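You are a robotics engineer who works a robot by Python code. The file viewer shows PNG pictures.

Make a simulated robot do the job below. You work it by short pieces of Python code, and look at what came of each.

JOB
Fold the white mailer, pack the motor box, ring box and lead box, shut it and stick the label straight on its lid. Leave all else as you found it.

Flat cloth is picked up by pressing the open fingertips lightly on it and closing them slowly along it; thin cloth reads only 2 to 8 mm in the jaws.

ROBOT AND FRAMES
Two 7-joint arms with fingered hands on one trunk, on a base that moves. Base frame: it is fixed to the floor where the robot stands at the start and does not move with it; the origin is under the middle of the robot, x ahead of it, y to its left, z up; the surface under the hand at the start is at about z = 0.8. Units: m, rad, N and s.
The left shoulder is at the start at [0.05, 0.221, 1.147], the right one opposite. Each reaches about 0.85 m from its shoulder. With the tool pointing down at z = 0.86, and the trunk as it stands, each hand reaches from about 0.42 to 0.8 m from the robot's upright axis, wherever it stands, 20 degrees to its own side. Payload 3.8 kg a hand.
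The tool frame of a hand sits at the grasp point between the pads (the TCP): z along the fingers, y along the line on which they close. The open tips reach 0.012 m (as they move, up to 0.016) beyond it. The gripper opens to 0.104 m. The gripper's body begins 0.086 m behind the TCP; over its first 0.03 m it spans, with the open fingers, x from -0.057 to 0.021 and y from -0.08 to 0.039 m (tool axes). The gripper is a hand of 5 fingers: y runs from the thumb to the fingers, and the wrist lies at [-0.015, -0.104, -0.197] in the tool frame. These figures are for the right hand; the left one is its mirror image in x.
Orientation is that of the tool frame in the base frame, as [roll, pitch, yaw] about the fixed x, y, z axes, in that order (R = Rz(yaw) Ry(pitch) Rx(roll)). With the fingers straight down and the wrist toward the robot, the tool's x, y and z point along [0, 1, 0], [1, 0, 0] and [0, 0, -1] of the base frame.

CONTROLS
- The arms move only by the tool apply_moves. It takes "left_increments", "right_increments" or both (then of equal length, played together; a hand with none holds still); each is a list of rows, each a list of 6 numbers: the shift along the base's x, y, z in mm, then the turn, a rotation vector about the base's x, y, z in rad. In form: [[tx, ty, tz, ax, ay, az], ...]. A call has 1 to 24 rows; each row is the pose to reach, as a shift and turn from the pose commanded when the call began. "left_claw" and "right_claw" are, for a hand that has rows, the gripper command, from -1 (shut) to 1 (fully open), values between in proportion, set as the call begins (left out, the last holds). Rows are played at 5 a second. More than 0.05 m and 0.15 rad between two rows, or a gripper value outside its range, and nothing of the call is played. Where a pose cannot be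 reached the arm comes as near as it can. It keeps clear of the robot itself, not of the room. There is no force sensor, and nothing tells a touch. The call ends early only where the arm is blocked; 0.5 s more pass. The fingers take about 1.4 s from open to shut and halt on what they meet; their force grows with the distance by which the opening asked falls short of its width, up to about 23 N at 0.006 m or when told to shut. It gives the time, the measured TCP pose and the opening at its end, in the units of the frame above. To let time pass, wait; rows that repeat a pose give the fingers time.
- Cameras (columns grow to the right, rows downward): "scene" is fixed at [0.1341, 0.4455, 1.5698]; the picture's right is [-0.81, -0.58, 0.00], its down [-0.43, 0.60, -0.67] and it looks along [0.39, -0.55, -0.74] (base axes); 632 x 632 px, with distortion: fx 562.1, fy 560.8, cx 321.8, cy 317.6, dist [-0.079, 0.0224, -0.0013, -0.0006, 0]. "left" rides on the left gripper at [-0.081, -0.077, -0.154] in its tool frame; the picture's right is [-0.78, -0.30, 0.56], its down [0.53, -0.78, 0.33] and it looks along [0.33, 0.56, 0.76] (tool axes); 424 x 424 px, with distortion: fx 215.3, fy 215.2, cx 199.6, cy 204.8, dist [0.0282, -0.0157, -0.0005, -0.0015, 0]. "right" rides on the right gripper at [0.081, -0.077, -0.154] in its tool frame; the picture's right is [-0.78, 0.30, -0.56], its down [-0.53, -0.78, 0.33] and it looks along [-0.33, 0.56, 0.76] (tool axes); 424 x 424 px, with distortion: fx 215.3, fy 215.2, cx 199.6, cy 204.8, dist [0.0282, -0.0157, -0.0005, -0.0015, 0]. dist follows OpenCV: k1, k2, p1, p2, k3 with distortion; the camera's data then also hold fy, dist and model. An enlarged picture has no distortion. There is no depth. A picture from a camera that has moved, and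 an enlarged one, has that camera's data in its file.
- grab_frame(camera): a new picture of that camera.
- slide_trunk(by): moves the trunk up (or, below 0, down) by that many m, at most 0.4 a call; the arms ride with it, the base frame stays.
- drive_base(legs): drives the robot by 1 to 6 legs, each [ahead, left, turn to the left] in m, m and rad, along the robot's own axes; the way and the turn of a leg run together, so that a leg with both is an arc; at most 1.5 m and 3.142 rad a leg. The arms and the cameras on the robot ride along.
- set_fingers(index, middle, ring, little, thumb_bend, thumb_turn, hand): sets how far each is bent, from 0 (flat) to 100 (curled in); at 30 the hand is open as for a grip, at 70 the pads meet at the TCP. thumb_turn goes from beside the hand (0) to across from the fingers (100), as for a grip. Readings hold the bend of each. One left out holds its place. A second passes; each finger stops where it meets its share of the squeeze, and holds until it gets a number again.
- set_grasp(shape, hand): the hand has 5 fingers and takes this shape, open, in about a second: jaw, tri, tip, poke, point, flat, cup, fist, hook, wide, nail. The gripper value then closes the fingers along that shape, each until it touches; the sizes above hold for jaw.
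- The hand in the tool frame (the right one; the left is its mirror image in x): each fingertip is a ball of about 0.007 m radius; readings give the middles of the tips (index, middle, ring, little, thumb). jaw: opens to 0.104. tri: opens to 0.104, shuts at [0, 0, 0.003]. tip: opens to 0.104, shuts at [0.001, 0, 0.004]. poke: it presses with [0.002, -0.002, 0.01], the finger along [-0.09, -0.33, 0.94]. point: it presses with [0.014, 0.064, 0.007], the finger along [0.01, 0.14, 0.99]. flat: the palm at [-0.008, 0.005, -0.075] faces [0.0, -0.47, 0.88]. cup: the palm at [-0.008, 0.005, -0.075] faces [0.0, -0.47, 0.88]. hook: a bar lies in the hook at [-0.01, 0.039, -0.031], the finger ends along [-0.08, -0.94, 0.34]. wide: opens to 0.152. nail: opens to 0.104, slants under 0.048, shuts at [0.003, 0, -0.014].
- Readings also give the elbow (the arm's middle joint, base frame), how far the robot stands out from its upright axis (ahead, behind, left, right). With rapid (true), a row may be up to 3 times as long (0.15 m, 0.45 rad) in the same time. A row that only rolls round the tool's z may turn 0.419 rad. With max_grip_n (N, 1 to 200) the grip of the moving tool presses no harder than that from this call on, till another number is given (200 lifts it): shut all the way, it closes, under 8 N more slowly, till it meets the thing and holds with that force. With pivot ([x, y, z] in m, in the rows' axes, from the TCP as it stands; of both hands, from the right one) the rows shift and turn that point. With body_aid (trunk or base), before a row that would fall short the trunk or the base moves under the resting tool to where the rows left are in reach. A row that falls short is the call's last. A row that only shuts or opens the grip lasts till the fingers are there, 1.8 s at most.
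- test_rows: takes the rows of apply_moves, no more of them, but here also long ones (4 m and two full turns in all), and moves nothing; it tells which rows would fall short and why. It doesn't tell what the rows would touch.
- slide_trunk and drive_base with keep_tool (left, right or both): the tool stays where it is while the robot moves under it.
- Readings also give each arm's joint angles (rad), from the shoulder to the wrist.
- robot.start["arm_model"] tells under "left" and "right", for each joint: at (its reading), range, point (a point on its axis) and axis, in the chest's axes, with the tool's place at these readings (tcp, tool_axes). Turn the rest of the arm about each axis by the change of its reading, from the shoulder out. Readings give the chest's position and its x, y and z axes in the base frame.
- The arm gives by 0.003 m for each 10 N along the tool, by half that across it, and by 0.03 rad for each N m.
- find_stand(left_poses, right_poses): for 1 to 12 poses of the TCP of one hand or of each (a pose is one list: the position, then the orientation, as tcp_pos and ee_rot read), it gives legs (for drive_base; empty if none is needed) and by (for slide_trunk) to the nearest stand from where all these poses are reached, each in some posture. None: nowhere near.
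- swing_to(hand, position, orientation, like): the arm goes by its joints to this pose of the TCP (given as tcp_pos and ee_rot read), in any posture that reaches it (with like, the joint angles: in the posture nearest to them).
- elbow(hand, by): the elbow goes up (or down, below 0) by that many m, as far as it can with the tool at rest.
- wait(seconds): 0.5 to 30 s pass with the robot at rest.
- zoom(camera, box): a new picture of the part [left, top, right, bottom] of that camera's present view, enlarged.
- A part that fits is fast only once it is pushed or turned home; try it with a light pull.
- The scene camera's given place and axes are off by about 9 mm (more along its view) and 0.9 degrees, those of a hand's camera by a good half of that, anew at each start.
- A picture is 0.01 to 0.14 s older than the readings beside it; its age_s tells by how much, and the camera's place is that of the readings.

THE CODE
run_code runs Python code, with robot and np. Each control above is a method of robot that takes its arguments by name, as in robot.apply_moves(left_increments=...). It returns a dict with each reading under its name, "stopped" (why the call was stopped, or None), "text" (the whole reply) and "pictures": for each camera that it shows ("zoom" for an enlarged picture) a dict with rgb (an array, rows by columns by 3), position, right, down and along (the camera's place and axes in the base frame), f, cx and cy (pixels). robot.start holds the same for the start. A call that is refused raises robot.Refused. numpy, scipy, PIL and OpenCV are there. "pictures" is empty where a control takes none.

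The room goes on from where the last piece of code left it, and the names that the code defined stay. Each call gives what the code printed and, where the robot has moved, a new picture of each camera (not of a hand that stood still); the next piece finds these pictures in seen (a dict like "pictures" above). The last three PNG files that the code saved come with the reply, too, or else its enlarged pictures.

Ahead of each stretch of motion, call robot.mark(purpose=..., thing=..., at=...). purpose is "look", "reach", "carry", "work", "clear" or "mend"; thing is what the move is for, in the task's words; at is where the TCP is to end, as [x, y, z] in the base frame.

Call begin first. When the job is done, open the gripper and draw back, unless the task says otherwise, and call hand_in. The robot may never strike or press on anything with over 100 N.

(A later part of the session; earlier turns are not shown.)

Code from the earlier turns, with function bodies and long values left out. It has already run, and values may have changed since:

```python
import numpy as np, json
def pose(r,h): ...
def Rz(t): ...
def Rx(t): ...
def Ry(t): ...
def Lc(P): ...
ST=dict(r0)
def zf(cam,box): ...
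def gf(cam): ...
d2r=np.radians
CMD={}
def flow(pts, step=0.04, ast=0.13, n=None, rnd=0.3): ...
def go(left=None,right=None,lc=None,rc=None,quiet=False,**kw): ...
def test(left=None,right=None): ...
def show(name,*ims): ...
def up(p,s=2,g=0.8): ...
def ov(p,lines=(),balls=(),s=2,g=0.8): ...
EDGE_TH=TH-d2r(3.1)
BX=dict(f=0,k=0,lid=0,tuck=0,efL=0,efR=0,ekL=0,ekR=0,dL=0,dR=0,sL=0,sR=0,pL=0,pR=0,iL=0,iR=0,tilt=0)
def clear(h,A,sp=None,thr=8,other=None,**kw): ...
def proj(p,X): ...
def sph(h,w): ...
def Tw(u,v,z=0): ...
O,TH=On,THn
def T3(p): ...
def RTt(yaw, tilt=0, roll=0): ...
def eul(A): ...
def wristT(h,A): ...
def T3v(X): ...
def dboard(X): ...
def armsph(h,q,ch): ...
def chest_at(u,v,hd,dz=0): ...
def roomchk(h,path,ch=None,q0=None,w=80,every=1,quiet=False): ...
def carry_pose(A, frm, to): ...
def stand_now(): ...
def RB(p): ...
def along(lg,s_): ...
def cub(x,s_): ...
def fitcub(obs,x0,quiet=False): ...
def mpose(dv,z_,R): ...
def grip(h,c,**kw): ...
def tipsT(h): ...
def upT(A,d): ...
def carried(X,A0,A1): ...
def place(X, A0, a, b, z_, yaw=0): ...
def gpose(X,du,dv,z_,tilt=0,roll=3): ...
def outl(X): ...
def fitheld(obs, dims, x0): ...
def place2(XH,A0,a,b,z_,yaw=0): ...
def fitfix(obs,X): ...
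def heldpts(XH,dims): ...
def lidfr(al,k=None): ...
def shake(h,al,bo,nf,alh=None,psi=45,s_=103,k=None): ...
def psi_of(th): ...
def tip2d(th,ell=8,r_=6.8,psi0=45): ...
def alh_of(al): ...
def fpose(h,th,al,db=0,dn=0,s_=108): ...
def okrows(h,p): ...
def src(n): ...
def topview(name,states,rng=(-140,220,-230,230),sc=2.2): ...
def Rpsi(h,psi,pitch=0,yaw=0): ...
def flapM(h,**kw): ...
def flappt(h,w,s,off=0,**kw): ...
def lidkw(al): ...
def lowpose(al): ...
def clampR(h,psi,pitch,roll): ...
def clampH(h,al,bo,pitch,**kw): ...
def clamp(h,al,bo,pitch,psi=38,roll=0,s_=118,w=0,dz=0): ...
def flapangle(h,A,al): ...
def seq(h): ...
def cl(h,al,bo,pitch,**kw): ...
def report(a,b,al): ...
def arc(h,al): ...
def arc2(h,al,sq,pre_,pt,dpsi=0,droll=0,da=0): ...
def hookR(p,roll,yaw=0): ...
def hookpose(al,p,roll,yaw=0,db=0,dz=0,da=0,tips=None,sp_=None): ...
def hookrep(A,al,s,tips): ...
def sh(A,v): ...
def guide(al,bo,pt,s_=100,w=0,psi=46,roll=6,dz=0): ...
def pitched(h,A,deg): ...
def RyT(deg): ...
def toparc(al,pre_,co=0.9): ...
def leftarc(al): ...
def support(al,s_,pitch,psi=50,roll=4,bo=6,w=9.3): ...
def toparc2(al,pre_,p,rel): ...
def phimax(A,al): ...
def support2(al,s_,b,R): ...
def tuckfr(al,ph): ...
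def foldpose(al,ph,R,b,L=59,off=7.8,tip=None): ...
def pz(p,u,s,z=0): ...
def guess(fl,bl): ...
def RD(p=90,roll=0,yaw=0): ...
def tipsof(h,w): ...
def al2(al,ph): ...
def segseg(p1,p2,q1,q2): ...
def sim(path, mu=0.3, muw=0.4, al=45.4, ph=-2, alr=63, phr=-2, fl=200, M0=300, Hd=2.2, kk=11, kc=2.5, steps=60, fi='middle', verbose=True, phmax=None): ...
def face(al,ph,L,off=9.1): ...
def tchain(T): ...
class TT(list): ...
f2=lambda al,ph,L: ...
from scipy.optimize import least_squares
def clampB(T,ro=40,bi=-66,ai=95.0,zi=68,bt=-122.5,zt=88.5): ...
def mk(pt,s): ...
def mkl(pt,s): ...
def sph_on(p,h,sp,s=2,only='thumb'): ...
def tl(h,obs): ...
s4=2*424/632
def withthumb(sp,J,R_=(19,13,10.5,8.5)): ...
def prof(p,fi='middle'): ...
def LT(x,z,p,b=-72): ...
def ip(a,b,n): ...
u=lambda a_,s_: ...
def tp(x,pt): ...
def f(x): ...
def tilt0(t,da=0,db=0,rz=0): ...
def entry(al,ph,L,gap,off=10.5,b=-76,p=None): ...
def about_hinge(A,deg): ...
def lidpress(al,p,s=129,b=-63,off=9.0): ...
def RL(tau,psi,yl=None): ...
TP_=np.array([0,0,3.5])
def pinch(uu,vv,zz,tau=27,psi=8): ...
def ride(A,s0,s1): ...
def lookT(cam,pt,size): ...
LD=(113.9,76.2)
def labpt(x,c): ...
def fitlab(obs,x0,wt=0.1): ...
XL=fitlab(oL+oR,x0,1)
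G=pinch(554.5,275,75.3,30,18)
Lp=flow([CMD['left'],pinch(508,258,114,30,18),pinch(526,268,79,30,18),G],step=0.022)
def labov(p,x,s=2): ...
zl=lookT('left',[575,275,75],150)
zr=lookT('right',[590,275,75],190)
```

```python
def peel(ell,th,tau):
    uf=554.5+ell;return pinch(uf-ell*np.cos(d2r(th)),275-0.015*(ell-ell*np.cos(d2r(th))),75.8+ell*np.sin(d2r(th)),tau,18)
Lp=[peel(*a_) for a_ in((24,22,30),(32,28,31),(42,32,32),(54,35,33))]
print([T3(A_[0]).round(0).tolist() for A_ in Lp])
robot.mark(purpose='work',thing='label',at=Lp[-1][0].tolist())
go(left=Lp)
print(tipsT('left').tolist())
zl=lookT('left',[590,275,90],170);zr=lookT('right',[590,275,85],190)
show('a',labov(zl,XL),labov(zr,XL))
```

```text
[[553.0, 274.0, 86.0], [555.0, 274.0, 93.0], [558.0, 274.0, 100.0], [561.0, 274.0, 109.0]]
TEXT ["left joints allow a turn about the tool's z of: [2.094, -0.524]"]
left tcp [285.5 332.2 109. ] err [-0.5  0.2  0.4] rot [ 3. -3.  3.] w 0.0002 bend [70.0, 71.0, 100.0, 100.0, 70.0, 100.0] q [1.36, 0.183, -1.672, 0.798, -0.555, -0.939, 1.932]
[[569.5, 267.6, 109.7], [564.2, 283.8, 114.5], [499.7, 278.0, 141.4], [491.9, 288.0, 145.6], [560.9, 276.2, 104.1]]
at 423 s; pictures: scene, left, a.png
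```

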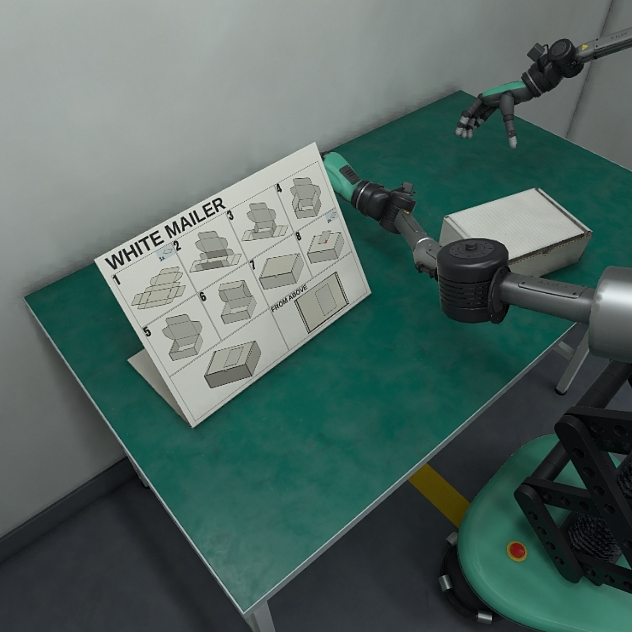

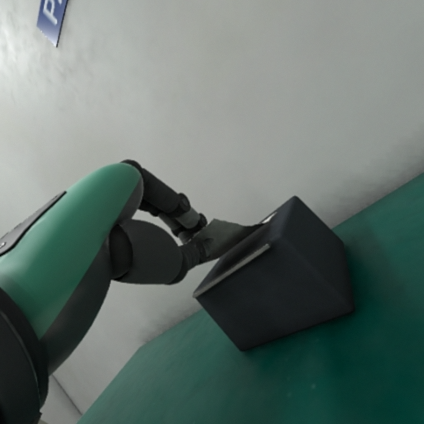

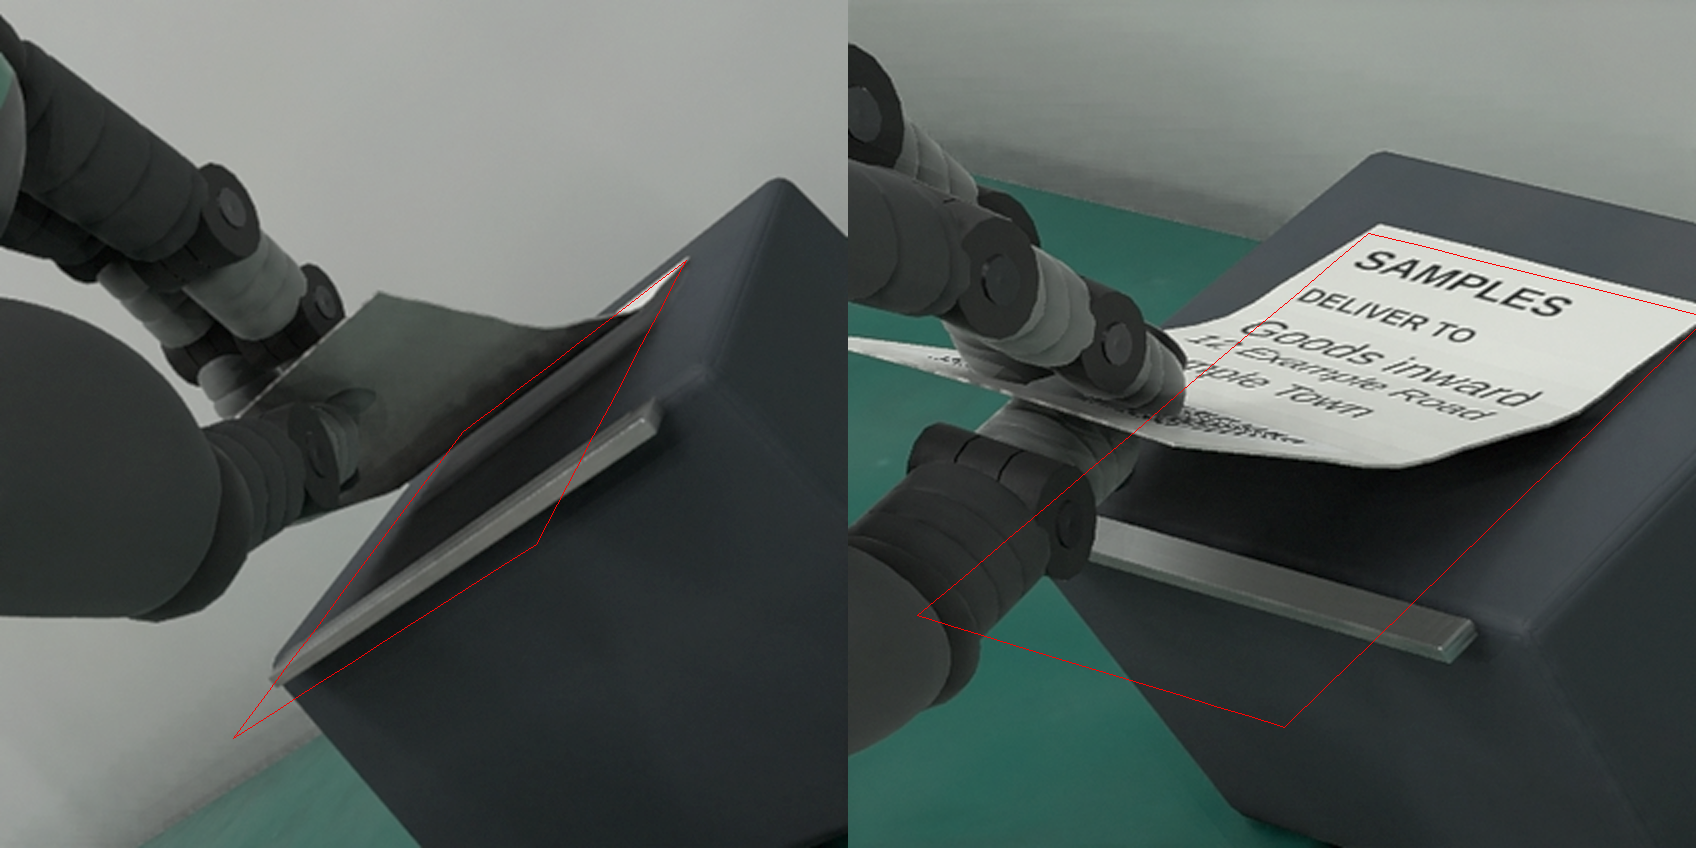

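```python
CP=pinch(490,225,200,30,18)
Lp=flow([CMD['left'],pinch(566,273,150,33,18),pinch(545,260,190,32,18),CP],step=0.025)
print(len(Lp),okrows('left',Lp));q=roomchk('left',Lp,w=10,every=3)
robot.mark(purpose='carry',thing='label',at=CP[0].tolist())
go(left=Lp)
print(np.round(np.array(ST['left_fingertips'])*1000,1).tolist(),tipsT('left').tolist())
zl=lookT('left',[520,225,165],170);zr=lookT('right',[520,225,165],190);zs_=lookT('scene',[520,225,165],200)
show('a',up(zl,2,0.6),up(zr,2));show('b',up(zs_,s4))
```

```text
7 True
0 [562. 273. 130.] [ 1.39  0.22 -1.65  0.87 -0.51 -0.94  1.87] e0.0 board wrist 43 table wrist 83 elb [ 75. 387. 253.]
3 [541. 258. 188.] [ 1.46  0.33 -1.62  1.14 -0.41 -1.06  1.71] e0.0 board palm 46 table wrist 136 elb [ 74. 418. 275.]
6 [487. 224. 202.] [ 1.45  0.38 -1.62  1.41 -0.43 -1.27  1.65] e0.0 board little2 68 table wrist 141 elb [ 68. 434. 273.]
TEXT ["left joints allow a turn about the tool's z of: [1.571, -1.92]"]
left tcp [226.  265.3 201.6] err [-1.2  0.8 -0.1] rot [ 5.  3. -1.] w 0.0002 bend [70.0, 70.0, 100.0, 100.0, 70.0, 100.0] q [1.466, 0.387, -1.639, 1.417, -0.417, -1.274, 1.656]
[[-9.7, 4.0, 3.1], [7.2, 6.0, 3.1], [24.9, -4.4, -66.2], [37.3, -6.3, -71.2], [-0.2, -4.6, 2.7]] [[493.2, 216.7, 202.0], [489.9, 232.8, 206.5], [422.9, 229.1, 233.2], [414.6, 239.5, 236.0], [486.1, 225.7, 196.3]]
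at 425 s; pictures: scene, left, a.png, b.png
```

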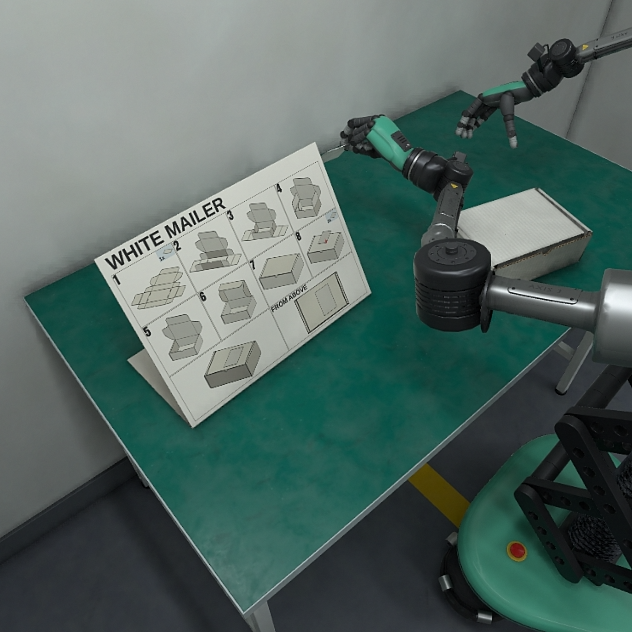

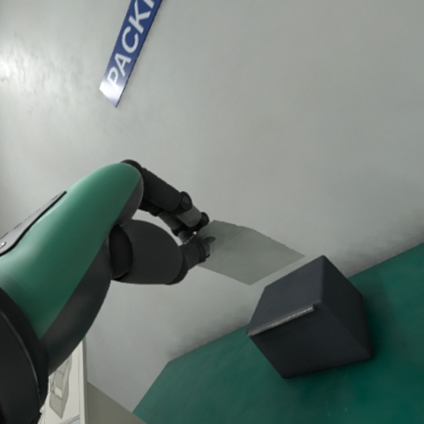

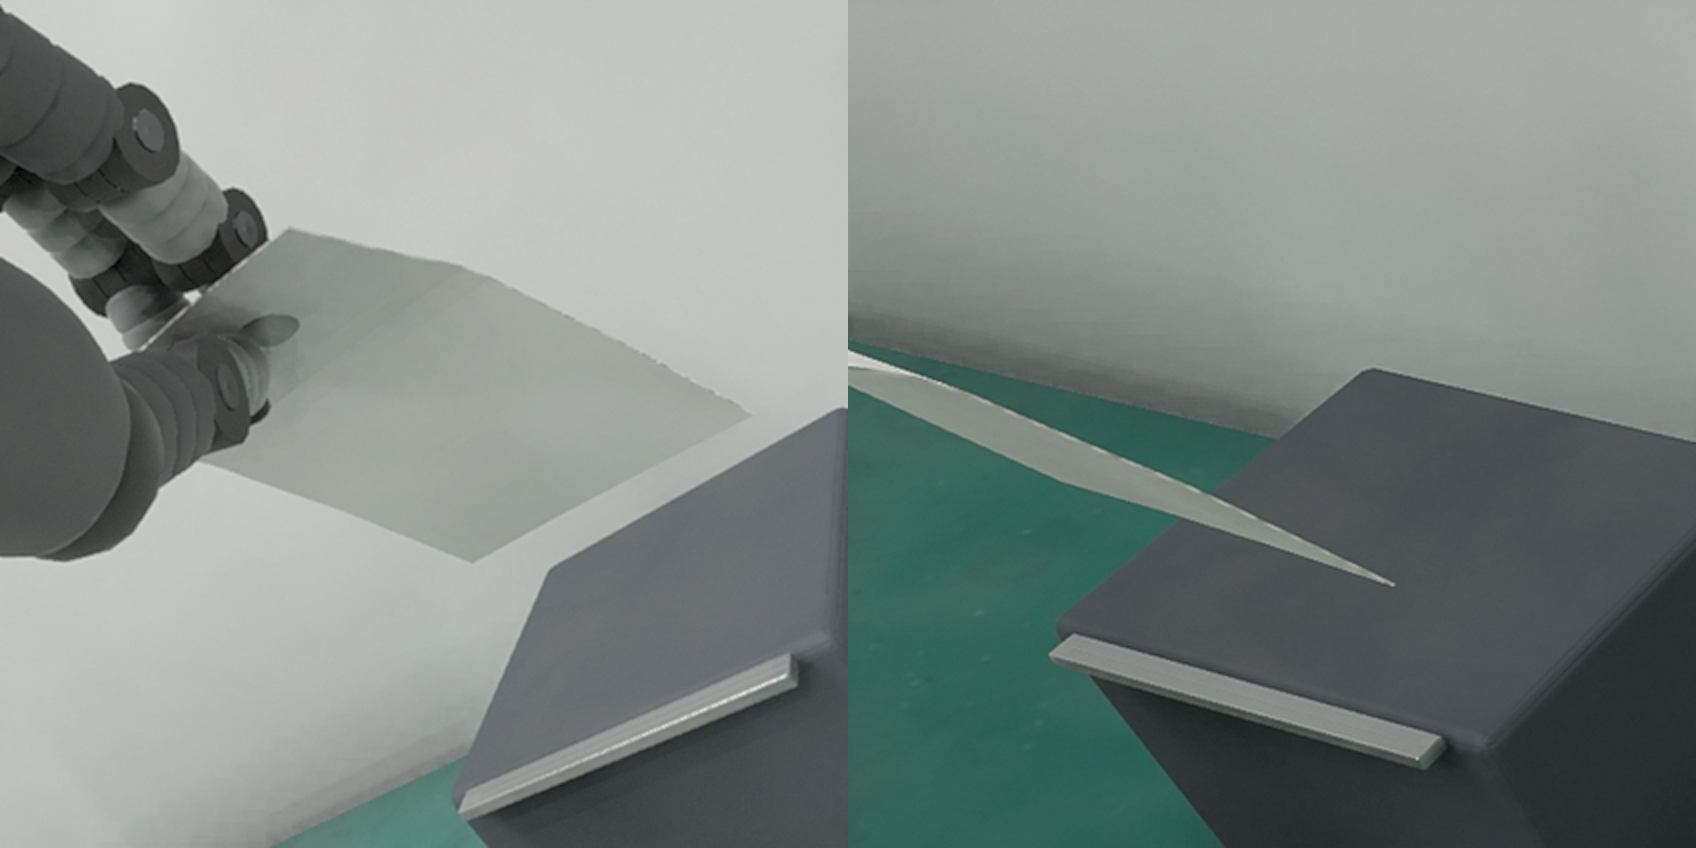

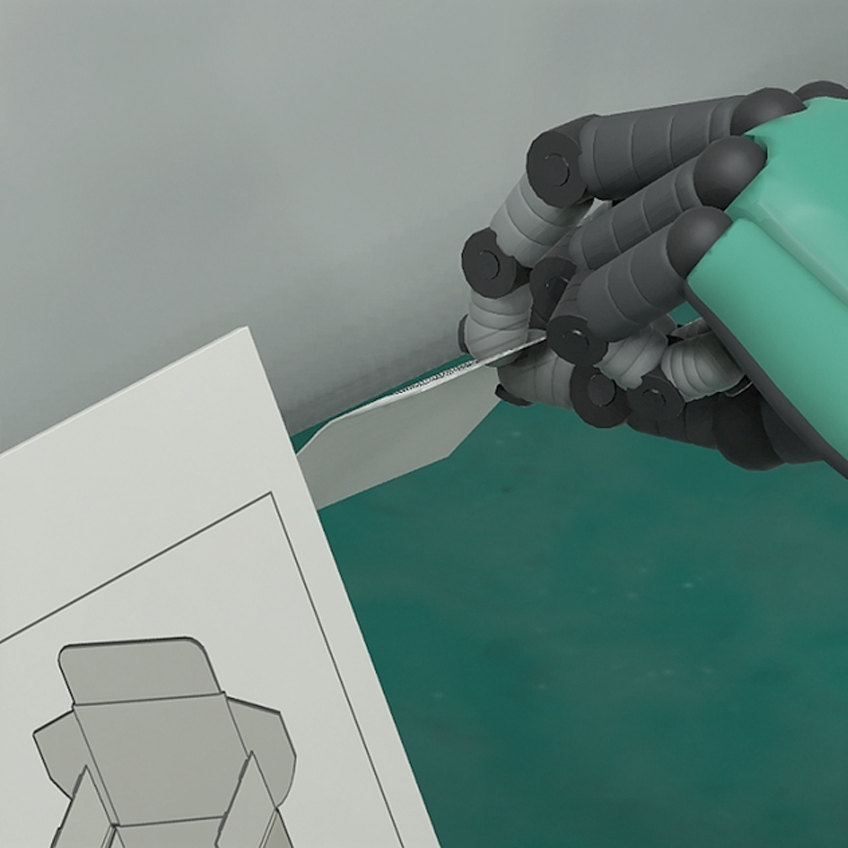

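```python
SEG=LD[0]/3
def lab3(x):
    # x: near-edge centre (table frame), yaw, pitch of strip 1, roll, bend 1, bend 2 -> dict of world points
    R=Rz(EDGE_TH+d2r(x[3]))@Ry(d2r(x[4]))@Rx(d2r(x[5]));c=Tw(*x[:3]);o={};w=R@np.array([0,LD[1]/2000,0])
    for i,bd in enumerate((0,x[6],x[7],0)):
        o['L%d'%i]=c+w;o['R%d'%i]=c-w;o['C%d'%i]=c;R=R@Ry(d2r(bd));c=c+R@np.array([SEG/1000,0,0])
    return o
def fit3(obs,x0,pin=None,extra=None):
    def f(x):
        o=lab3(x);r_=[(proj(p,o[c])[0]-np.array(uv))/p['f']*np.linalg.norm(o[c]-p['position'])*1000 for p,uv,c in obs]
        if pin is not None:
            n=np.cross(o['C1']-o['C0'],o['L0']-o['R0']);n/=np.linalg.norm(n);r_.append([0.5*(pin-o['C0'])@n*1000])
        if extra: r_.append(extra(x,o))
        return np.r_[np.concatenate(r_),0.02*(x[6:]-np.array(x0[6:]))]
    s_=least_squares(f,x0);print(s_.x.round(1),'res',s_.fun.round(1));return s_.x
def ov3(p,x,s=2,g=0.7):
    o=lab3(x);L=[[Lc(o[k]) for k in('L0','L1','L2','L3','R3','R2','R1','R0','L0')]];return ov(p,L,s=s,g=g)
obs=[(zl,u(a_,2),c) for a_,c in(((290,228),'R0'),((462,265),'R1'),((751,414),'R3'),((473,563),'L3'))]+[(zr,u(a_,2),c) for a_,c in(((547,586),'R3'),((212,483),'L3'))]+[(zs_,u((448,457),s4),'R3')]
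t,R=pose(ST,'left');X3=fit3(obs,[478,225,208,0,38,0,12,2],pin=t+R@TP_/1000)
o=lab3(X3);print({k:T3(v).round(1).tolist() for k,v in o.items() if k[1] in '03'});LT3={k:(v-t)@R*1000 for k,v in o.items()};print({k:v.round(1).tolist() for k,v in LT3.items()})
show('a',ov3(zl,X3),ov3(zr,X3));show('b',ov3(zs_,X3,s=s4))
```

```text
[476.  227.7 208.3  -1.2  34.4   1.7   9.9  14. ] res [-0.1 -0.1  0.  -0.1 -0.  -0.1 -0.6  0.1 -0.   0.1  0.4  0.   0.   0.1  0.3 -0.   0.2]
{'L0': [477.4, 265.7, 209.2], 'R0': [474.5, 189.6, 207.3], 'C0': [476.0, 227.7, 208.3], 'L3': [555.9, 264.7, 129.0], 'R3': [552.9, 188.6, 127.0], 'C3': [554.4, 226.6, 128.0]}
{'L0': [42.2, 1.7, 1.3], 'R0': [-30.0, -0.4, -23.0], 'C0': [6.1, 0.6, -10.8], 'L1': [30.2, -1.1, 37.2], 'R1': [-42.0, -3.3, 12.9], 'C1': [-5.9, -2.2, 25.1], 'L2': [18.8, -10.5, 72.2], 'R2': [-53.4, -12.6, 47.9], 'C2': [-17.3, -11.5, 60.1], 'L3': [8.6, -28.4, 104.1], 'R3': [-63.6, -30.6, 79.8], 'C3': [-27.5, -29.5, 91.9]}
at 425 s; pictures: a.png, b.png
```

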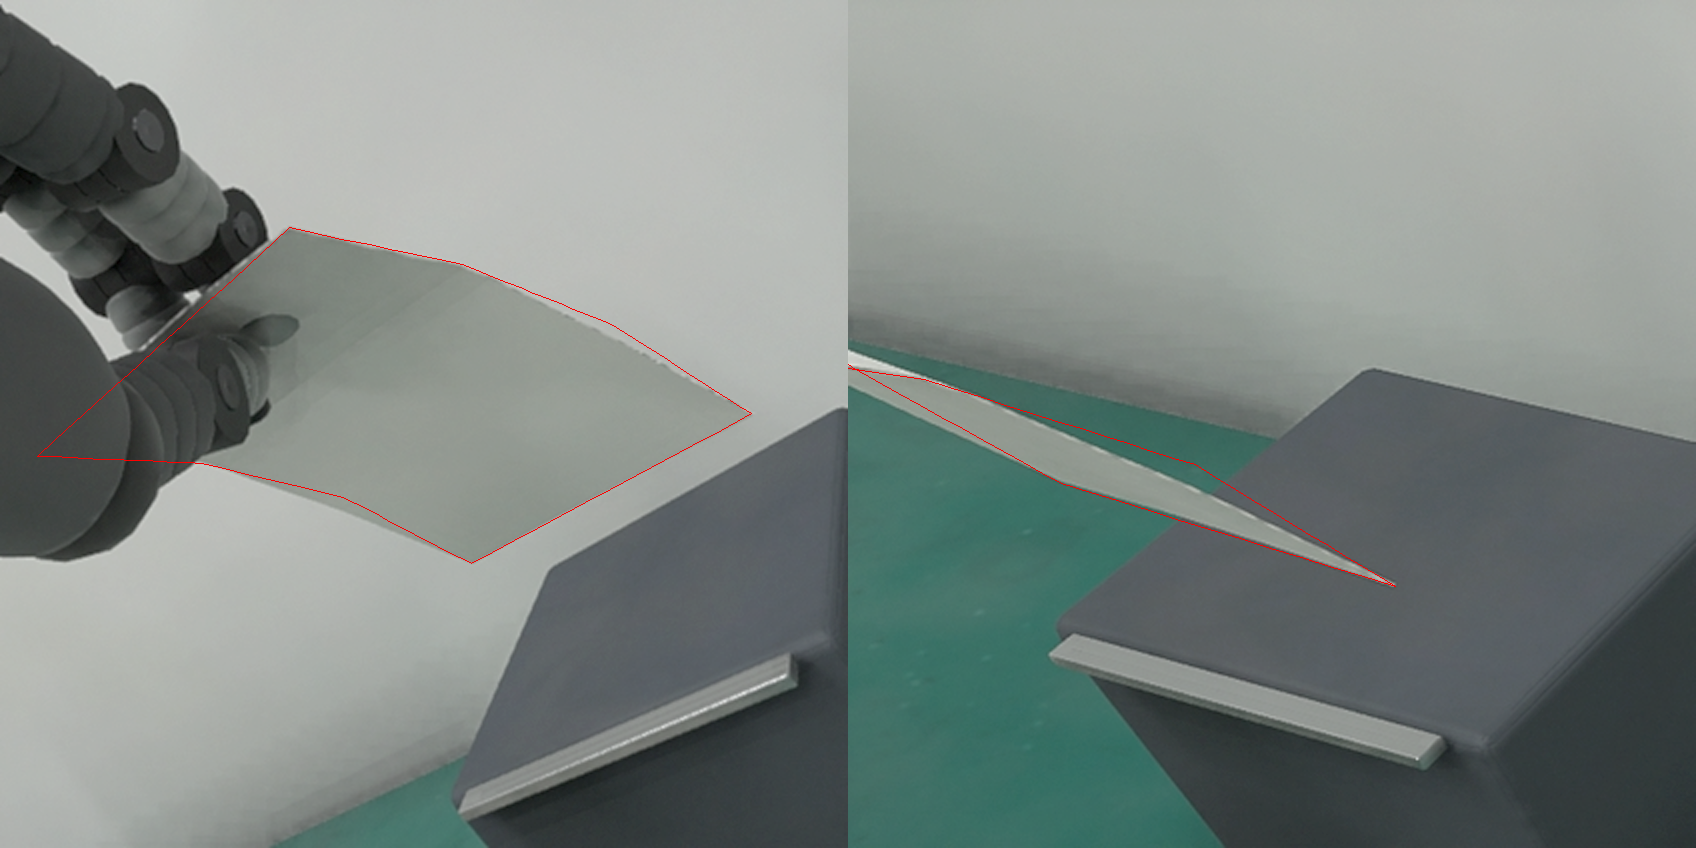

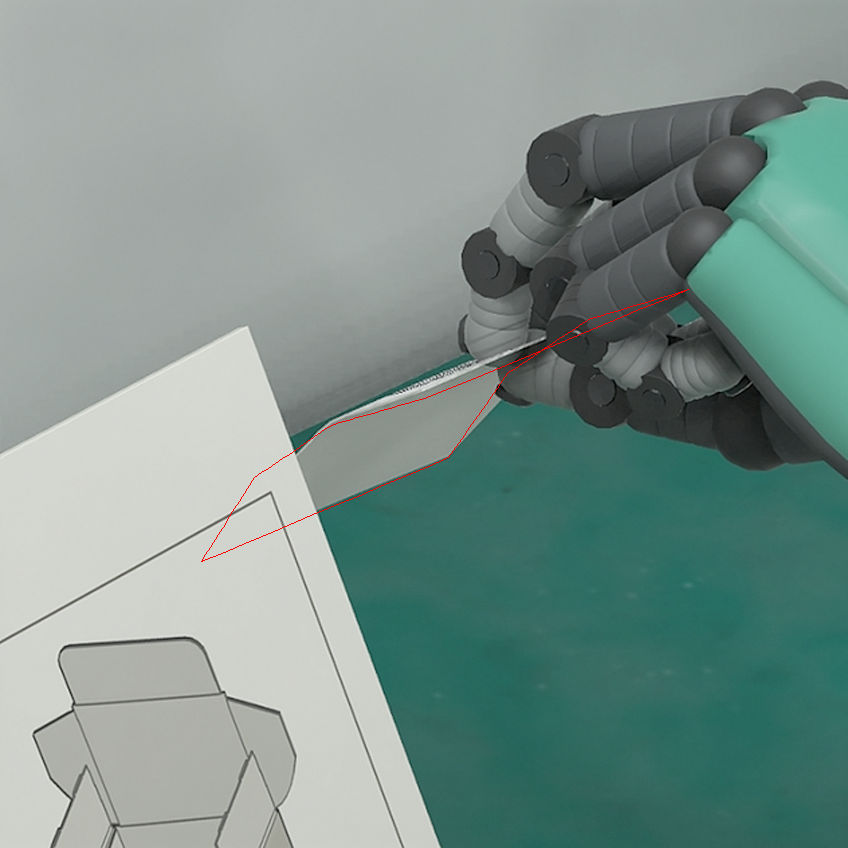

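```python
import inspect
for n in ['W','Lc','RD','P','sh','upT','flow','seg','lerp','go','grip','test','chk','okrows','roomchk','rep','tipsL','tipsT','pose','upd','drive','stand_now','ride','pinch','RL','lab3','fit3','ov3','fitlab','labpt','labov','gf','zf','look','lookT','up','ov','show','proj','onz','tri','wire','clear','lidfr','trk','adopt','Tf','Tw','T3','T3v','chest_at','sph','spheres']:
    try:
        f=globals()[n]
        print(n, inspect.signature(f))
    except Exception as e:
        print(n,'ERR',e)
print(BX)
print(TP_, LD)
print(X3)
print(LT3)
print(CMD)
```

```text
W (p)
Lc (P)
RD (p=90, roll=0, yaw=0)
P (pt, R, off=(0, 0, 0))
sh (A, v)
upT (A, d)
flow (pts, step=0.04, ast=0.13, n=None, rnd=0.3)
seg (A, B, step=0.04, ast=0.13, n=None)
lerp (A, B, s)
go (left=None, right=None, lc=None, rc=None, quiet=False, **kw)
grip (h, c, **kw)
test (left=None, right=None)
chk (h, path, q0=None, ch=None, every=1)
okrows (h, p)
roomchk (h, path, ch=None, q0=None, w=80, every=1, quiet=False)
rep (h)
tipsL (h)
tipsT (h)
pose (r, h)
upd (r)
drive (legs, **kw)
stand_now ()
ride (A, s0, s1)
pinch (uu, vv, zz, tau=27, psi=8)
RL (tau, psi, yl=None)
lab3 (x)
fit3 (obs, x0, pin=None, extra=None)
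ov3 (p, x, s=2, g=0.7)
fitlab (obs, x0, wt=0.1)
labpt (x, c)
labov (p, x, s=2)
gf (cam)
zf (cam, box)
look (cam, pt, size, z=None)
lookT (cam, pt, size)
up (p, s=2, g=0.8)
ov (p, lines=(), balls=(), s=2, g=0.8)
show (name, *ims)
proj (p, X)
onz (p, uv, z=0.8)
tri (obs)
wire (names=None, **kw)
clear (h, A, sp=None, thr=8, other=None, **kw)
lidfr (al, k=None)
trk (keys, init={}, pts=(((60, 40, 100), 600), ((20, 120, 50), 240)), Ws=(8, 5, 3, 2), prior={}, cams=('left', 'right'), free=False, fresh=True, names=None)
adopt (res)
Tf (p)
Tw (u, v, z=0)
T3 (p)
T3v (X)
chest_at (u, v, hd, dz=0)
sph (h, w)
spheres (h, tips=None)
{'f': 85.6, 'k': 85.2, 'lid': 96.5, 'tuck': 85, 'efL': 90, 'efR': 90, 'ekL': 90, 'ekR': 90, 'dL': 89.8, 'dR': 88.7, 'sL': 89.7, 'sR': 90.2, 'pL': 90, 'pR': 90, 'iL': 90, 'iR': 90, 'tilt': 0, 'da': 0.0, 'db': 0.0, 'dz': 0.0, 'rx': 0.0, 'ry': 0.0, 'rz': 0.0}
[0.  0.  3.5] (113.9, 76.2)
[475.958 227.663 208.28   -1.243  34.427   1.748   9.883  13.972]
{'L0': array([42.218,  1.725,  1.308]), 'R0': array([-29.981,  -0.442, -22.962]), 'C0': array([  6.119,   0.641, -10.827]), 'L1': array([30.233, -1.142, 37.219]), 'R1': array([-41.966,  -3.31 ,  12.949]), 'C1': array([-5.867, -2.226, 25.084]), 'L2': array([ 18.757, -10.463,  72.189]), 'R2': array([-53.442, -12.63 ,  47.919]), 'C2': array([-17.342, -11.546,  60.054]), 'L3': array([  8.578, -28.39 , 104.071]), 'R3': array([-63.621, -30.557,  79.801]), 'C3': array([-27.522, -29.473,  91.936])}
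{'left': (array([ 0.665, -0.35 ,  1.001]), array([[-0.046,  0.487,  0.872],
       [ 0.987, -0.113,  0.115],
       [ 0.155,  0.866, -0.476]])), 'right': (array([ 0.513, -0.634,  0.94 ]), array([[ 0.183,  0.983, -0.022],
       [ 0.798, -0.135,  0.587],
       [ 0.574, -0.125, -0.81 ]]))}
at 425 s; pictures: none, as the robot has not moved
```

```python
import dis
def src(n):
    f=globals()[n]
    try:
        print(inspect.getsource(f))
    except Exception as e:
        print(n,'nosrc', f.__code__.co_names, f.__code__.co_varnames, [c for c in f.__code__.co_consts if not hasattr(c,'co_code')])
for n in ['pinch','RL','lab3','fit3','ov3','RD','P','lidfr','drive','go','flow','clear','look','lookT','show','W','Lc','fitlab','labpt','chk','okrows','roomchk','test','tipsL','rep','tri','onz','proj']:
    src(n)
ps=gf('scene'); pl=gf('left'); pr=gf('right')
show('a.png', up(ps,1.5), up(pl,2), up(pr,2))
```

```text
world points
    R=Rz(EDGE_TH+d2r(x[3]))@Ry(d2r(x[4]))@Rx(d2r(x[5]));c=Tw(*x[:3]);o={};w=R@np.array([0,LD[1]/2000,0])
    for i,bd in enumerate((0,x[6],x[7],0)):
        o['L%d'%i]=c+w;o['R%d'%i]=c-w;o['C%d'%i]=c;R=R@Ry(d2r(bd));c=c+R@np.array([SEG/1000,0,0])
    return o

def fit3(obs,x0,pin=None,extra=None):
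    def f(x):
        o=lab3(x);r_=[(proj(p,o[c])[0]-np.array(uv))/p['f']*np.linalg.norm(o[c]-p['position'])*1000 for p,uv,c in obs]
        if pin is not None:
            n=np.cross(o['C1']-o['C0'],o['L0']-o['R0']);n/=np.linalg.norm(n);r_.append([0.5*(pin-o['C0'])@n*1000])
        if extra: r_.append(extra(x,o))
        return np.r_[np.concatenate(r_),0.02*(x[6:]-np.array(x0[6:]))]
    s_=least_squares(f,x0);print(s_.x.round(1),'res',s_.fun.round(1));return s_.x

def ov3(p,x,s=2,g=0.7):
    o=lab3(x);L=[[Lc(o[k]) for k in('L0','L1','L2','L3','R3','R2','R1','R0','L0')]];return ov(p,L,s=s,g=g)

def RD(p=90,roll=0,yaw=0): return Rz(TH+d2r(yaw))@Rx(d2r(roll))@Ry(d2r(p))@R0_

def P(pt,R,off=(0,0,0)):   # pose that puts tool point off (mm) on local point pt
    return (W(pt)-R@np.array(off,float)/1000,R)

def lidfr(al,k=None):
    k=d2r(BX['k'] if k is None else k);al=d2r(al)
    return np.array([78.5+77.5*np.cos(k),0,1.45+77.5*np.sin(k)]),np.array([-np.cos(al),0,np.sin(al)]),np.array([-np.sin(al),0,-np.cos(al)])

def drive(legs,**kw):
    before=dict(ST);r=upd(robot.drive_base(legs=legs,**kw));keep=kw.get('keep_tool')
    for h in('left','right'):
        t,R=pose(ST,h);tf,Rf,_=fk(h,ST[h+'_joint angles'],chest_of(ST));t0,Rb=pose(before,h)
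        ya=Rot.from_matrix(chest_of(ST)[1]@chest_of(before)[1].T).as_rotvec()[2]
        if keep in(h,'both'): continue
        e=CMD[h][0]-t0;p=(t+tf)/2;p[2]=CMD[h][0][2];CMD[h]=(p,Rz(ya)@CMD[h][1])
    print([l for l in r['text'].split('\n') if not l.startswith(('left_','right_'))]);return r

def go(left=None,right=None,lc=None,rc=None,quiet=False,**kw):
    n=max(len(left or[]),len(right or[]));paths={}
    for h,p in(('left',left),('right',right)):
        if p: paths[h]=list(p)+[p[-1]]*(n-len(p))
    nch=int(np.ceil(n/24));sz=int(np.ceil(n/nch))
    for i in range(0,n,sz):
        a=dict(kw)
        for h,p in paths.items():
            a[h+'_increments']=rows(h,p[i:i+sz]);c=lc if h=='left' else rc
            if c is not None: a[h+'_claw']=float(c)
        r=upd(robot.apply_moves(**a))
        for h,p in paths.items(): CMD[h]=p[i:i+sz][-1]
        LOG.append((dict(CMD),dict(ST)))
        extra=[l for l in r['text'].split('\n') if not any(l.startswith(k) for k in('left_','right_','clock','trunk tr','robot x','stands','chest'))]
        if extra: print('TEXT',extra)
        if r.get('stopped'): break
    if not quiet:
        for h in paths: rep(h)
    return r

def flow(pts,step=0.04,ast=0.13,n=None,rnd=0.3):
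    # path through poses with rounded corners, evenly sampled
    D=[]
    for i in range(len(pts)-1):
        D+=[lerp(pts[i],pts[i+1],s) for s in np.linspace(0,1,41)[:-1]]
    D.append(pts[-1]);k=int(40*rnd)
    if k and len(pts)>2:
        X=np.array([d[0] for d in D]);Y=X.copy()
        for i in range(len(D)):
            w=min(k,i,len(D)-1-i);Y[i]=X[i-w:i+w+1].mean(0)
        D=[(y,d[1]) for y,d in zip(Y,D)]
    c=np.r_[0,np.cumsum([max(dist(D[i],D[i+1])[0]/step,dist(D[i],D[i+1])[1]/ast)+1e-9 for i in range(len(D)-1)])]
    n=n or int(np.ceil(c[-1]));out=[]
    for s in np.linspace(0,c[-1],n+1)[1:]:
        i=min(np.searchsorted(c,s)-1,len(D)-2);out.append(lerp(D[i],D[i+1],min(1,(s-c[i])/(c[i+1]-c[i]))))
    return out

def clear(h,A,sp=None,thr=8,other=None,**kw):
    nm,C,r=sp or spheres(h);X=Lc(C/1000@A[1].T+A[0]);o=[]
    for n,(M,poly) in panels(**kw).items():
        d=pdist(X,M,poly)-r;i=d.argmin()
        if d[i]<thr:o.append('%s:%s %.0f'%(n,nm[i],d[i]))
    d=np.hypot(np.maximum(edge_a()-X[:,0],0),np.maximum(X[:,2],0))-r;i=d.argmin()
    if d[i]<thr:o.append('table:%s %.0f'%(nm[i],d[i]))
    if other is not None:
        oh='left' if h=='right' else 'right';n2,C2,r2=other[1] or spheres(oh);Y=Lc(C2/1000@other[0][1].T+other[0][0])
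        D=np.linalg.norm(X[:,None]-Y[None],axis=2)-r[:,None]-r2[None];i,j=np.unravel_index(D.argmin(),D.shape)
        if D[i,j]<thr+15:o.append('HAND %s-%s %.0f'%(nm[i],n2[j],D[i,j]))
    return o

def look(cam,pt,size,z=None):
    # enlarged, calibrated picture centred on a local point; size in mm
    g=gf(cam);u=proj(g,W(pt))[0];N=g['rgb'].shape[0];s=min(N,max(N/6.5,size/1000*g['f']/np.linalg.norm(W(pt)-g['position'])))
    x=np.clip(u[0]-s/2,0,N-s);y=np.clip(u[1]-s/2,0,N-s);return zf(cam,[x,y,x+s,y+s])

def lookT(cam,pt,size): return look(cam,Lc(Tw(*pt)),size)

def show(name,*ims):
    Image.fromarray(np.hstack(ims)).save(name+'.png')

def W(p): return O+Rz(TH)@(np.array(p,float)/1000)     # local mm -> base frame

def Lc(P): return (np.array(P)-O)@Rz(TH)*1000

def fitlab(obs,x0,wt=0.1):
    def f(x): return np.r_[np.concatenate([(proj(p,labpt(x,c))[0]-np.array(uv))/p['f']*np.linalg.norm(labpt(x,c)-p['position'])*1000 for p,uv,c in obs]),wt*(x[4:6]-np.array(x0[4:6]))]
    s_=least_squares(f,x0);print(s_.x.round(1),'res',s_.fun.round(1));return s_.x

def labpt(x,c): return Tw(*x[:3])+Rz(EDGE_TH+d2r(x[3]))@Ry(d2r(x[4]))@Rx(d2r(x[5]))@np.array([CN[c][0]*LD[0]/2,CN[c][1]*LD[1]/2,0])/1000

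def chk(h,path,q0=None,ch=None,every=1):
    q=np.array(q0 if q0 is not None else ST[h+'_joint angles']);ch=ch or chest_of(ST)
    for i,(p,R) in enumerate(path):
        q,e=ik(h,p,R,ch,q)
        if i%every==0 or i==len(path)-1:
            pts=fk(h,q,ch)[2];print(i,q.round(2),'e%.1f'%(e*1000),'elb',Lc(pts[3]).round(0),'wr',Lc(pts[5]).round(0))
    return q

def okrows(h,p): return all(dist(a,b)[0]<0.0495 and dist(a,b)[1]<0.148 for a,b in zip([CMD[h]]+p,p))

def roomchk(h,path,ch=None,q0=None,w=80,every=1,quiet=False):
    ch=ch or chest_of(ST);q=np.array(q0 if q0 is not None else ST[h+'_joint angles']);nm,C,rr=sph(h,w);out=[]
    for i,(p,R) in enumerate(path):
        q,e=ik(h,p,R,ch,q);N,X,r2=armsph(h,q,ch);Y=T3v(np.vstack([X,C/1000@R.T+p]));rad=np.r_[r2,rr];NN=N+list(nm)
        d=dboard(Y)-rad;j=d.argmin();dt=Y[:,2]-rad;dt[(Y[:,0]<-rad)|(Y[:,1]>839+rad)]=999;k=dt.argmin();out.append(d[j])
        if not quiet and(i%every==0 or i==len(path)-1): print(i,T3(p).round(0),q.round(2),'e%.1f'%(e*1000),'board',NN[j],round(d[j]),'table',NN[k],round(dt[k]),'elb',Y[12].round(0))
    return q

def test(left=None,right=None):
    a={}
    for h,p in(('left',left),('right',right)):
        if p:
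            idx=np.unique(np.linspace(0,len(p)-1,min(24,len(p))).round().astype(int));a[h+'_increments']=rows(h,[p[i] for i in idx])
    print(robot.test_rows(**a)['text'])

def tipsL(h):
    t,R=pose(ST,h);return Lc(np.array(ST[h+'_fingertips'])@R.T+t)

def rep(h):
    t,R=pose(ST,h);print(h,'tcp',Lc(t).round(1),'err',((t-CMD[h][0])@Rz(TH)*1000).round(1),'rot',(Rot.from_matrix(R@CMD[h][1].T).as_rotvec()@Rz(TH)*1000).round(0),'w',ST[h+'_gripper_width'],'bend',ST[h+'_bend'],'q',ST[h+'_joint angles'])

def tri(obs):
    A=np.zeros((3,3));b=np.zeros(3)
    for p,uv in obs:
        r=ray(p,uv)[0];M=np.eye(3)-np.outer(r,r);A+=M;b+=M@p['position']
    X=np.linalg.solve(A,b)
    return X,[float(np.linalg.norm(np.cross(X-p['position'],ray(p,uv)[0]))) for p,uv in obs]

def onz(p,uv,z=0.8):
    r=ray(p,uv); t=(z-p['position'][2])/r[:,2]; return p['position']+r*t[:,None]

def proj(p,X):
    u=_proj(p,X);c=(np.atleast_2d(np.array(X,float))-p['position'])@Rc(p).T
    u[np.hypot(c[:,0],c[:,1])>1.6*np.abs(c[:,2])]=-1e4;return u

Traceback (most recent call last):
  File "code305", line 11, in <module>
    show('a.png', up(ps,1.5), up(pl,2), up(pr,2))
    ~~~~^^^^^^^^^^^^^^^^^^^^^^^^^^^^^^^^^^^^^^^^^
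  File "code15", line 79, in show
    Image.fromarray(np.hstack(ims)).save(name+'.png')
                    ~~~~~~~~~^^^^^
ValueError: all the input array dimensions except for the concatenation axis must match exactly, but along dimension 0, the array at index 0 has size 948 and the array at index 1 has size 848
at 425 s; pictures: none, as the robot has not moved
```

```python
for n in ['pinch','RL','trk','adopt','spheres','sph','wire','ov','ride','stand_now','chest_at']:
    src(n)
show('a', up(ps,1.5)); show('b', up(pl,2), up(pr,2))
print(O,TH,np.degrees(TH))
```

```text
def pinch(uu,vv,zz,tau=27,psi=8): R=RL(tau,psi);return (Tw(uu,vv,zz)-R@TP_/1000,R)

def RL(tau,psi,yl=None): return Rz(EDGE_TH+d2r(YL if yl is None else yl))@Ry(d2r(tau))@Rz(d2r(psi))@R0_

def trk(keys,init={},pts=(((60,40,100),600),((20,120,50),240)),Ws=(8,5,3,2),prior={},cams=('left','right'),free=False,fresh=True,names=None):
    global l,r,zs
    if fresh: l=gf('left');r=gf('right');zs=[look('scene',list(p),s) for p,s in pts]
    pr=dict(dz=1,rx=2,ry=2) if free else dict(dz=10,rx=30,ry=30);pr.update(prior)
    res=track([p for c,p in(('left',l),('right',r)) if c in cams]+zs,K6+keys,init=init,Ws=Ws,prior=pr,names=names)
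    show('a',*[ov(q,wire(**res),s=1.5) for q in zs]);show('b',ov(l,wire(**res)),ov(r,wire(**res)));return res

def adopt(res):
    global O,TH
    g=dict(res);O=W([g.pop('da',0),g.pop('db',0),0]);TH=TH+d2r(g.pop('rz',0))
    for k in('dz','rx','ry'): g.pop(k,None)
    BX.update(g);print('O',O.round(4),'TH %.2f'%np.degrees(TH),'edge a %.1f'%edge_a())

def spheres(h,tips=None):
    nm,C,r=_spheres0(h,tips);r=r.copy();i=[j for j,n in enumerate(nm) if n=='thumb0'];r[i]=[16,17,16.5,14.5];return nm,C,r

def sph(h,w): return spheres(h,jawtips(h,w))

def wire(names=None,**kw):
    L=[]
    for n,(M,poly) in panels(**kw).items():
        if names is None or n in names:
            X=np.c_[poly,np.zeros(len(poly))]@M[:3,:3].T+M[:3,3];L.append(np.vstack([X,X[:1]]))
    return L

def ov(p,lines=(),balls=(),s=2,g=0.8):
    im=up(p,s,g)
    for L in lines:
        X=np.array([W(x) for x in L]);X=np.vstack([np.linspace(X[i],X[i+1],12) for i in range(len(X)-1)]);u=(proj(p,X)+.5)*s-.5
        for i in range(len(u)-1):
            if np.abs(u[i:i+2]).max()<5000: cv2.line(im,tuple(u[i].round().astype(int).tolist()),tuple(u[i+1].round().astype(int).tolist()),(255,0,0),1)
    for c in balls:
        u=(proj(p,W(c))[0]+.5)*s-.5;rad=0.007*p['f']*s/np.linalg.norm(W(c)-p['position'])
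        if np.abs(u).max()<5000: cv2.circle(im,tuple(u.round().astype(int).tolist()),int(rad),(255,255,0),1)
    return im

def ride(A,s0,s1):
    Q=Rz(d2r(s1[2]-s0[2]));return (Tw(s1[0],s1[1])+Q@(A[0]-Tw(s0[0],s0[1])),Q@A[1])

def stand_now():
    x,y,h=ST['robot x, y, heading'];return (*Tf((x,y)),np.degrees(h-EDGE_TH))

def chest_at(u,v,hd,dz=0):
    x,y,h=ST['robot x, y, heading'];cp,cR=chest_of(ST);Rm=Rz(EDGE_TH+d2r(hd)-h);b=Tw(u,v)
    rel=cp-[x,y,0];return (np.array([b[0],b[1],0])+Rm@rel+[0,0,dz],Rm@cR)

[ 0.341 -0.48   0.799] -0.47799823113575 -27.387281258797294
at 425 s; pictures: a.png, b.png
```

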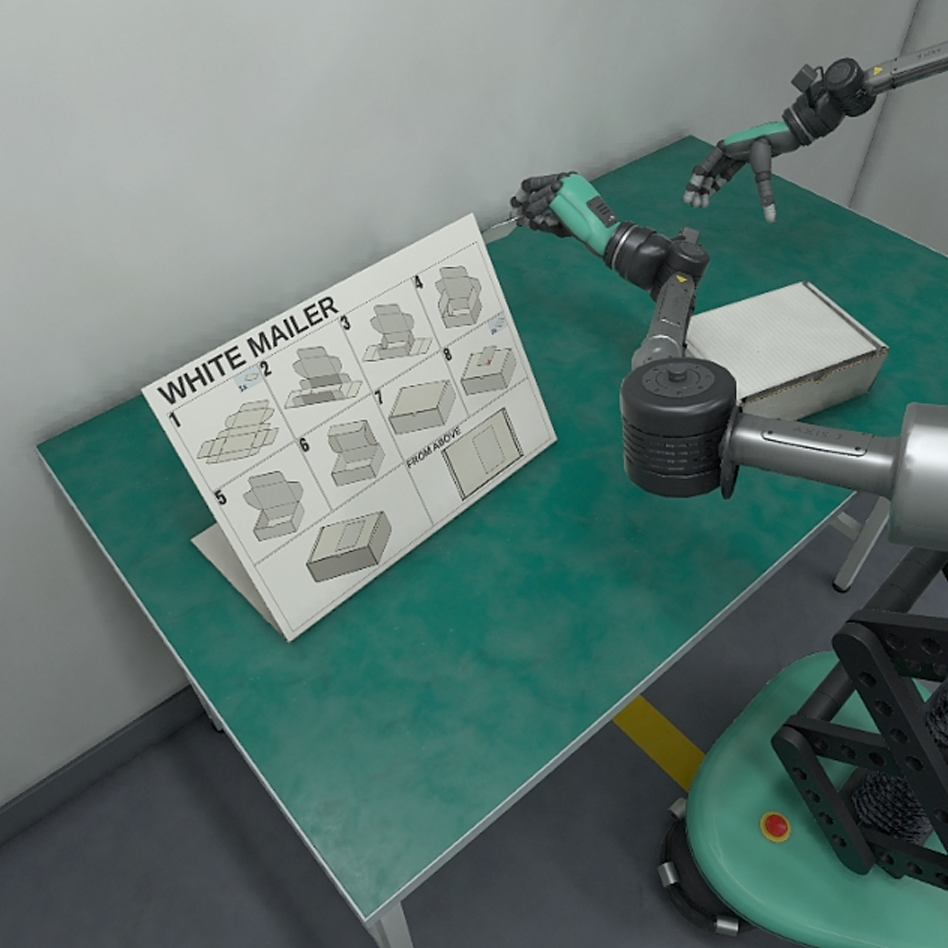

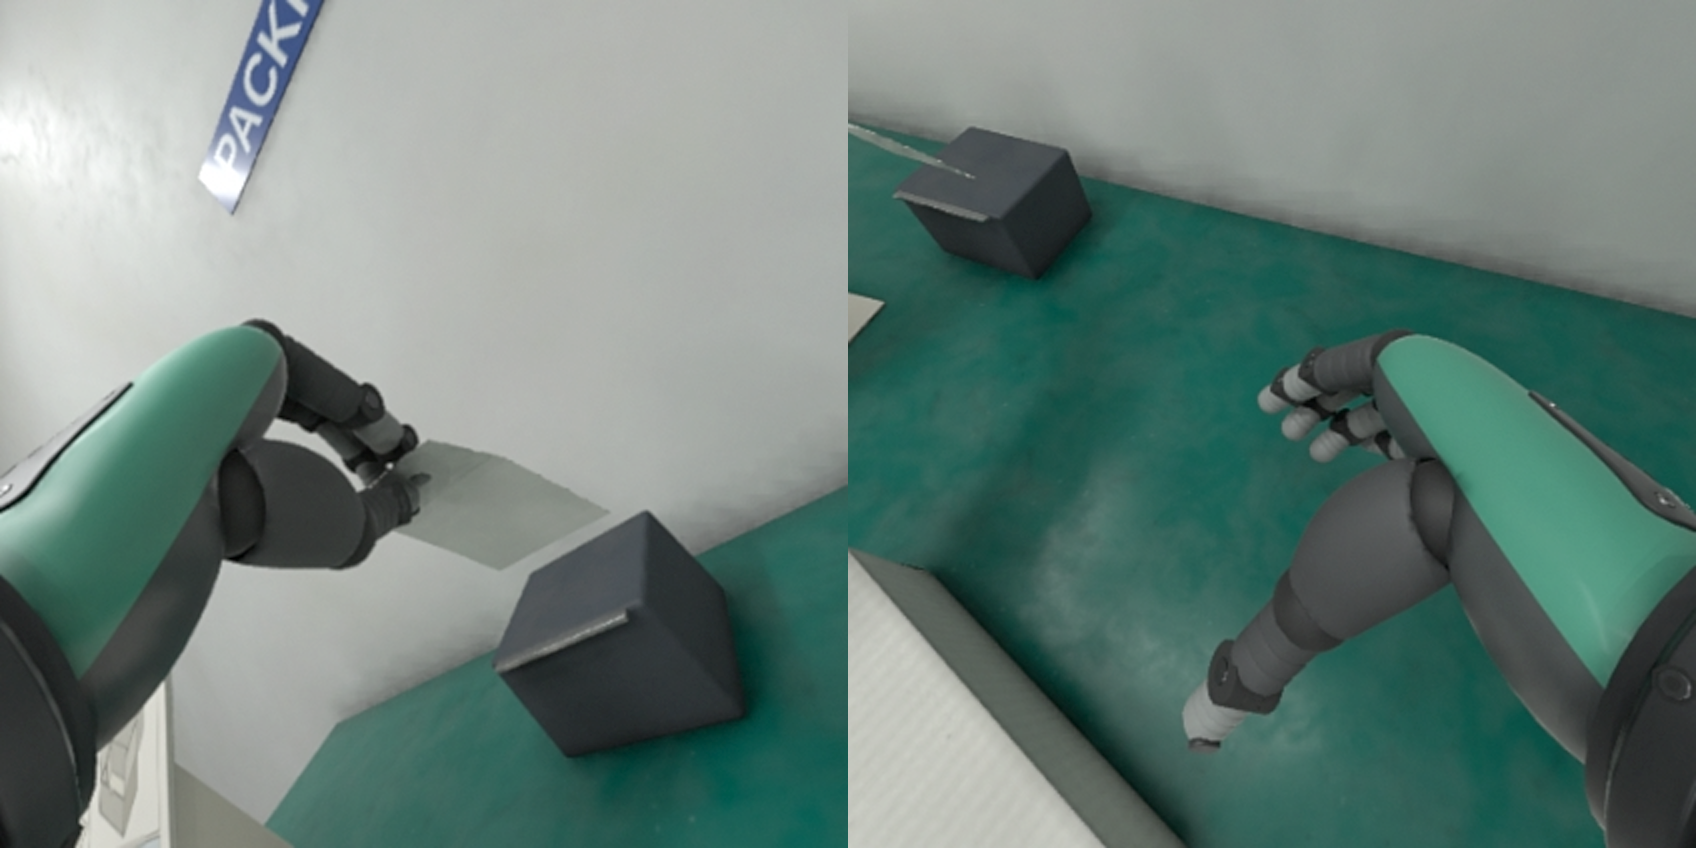

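```python
z1=zf('scene',[260,255,365,360]); z2=zf('scene',[270,190,375,295]); z3=zf('scene',[180,310,285,415])
show('a',up(z1,1.5),up(z2,1.5)); show('b',up(z3,1.5))
```

```text
at 425 s; pictures: a.png, b.png
```

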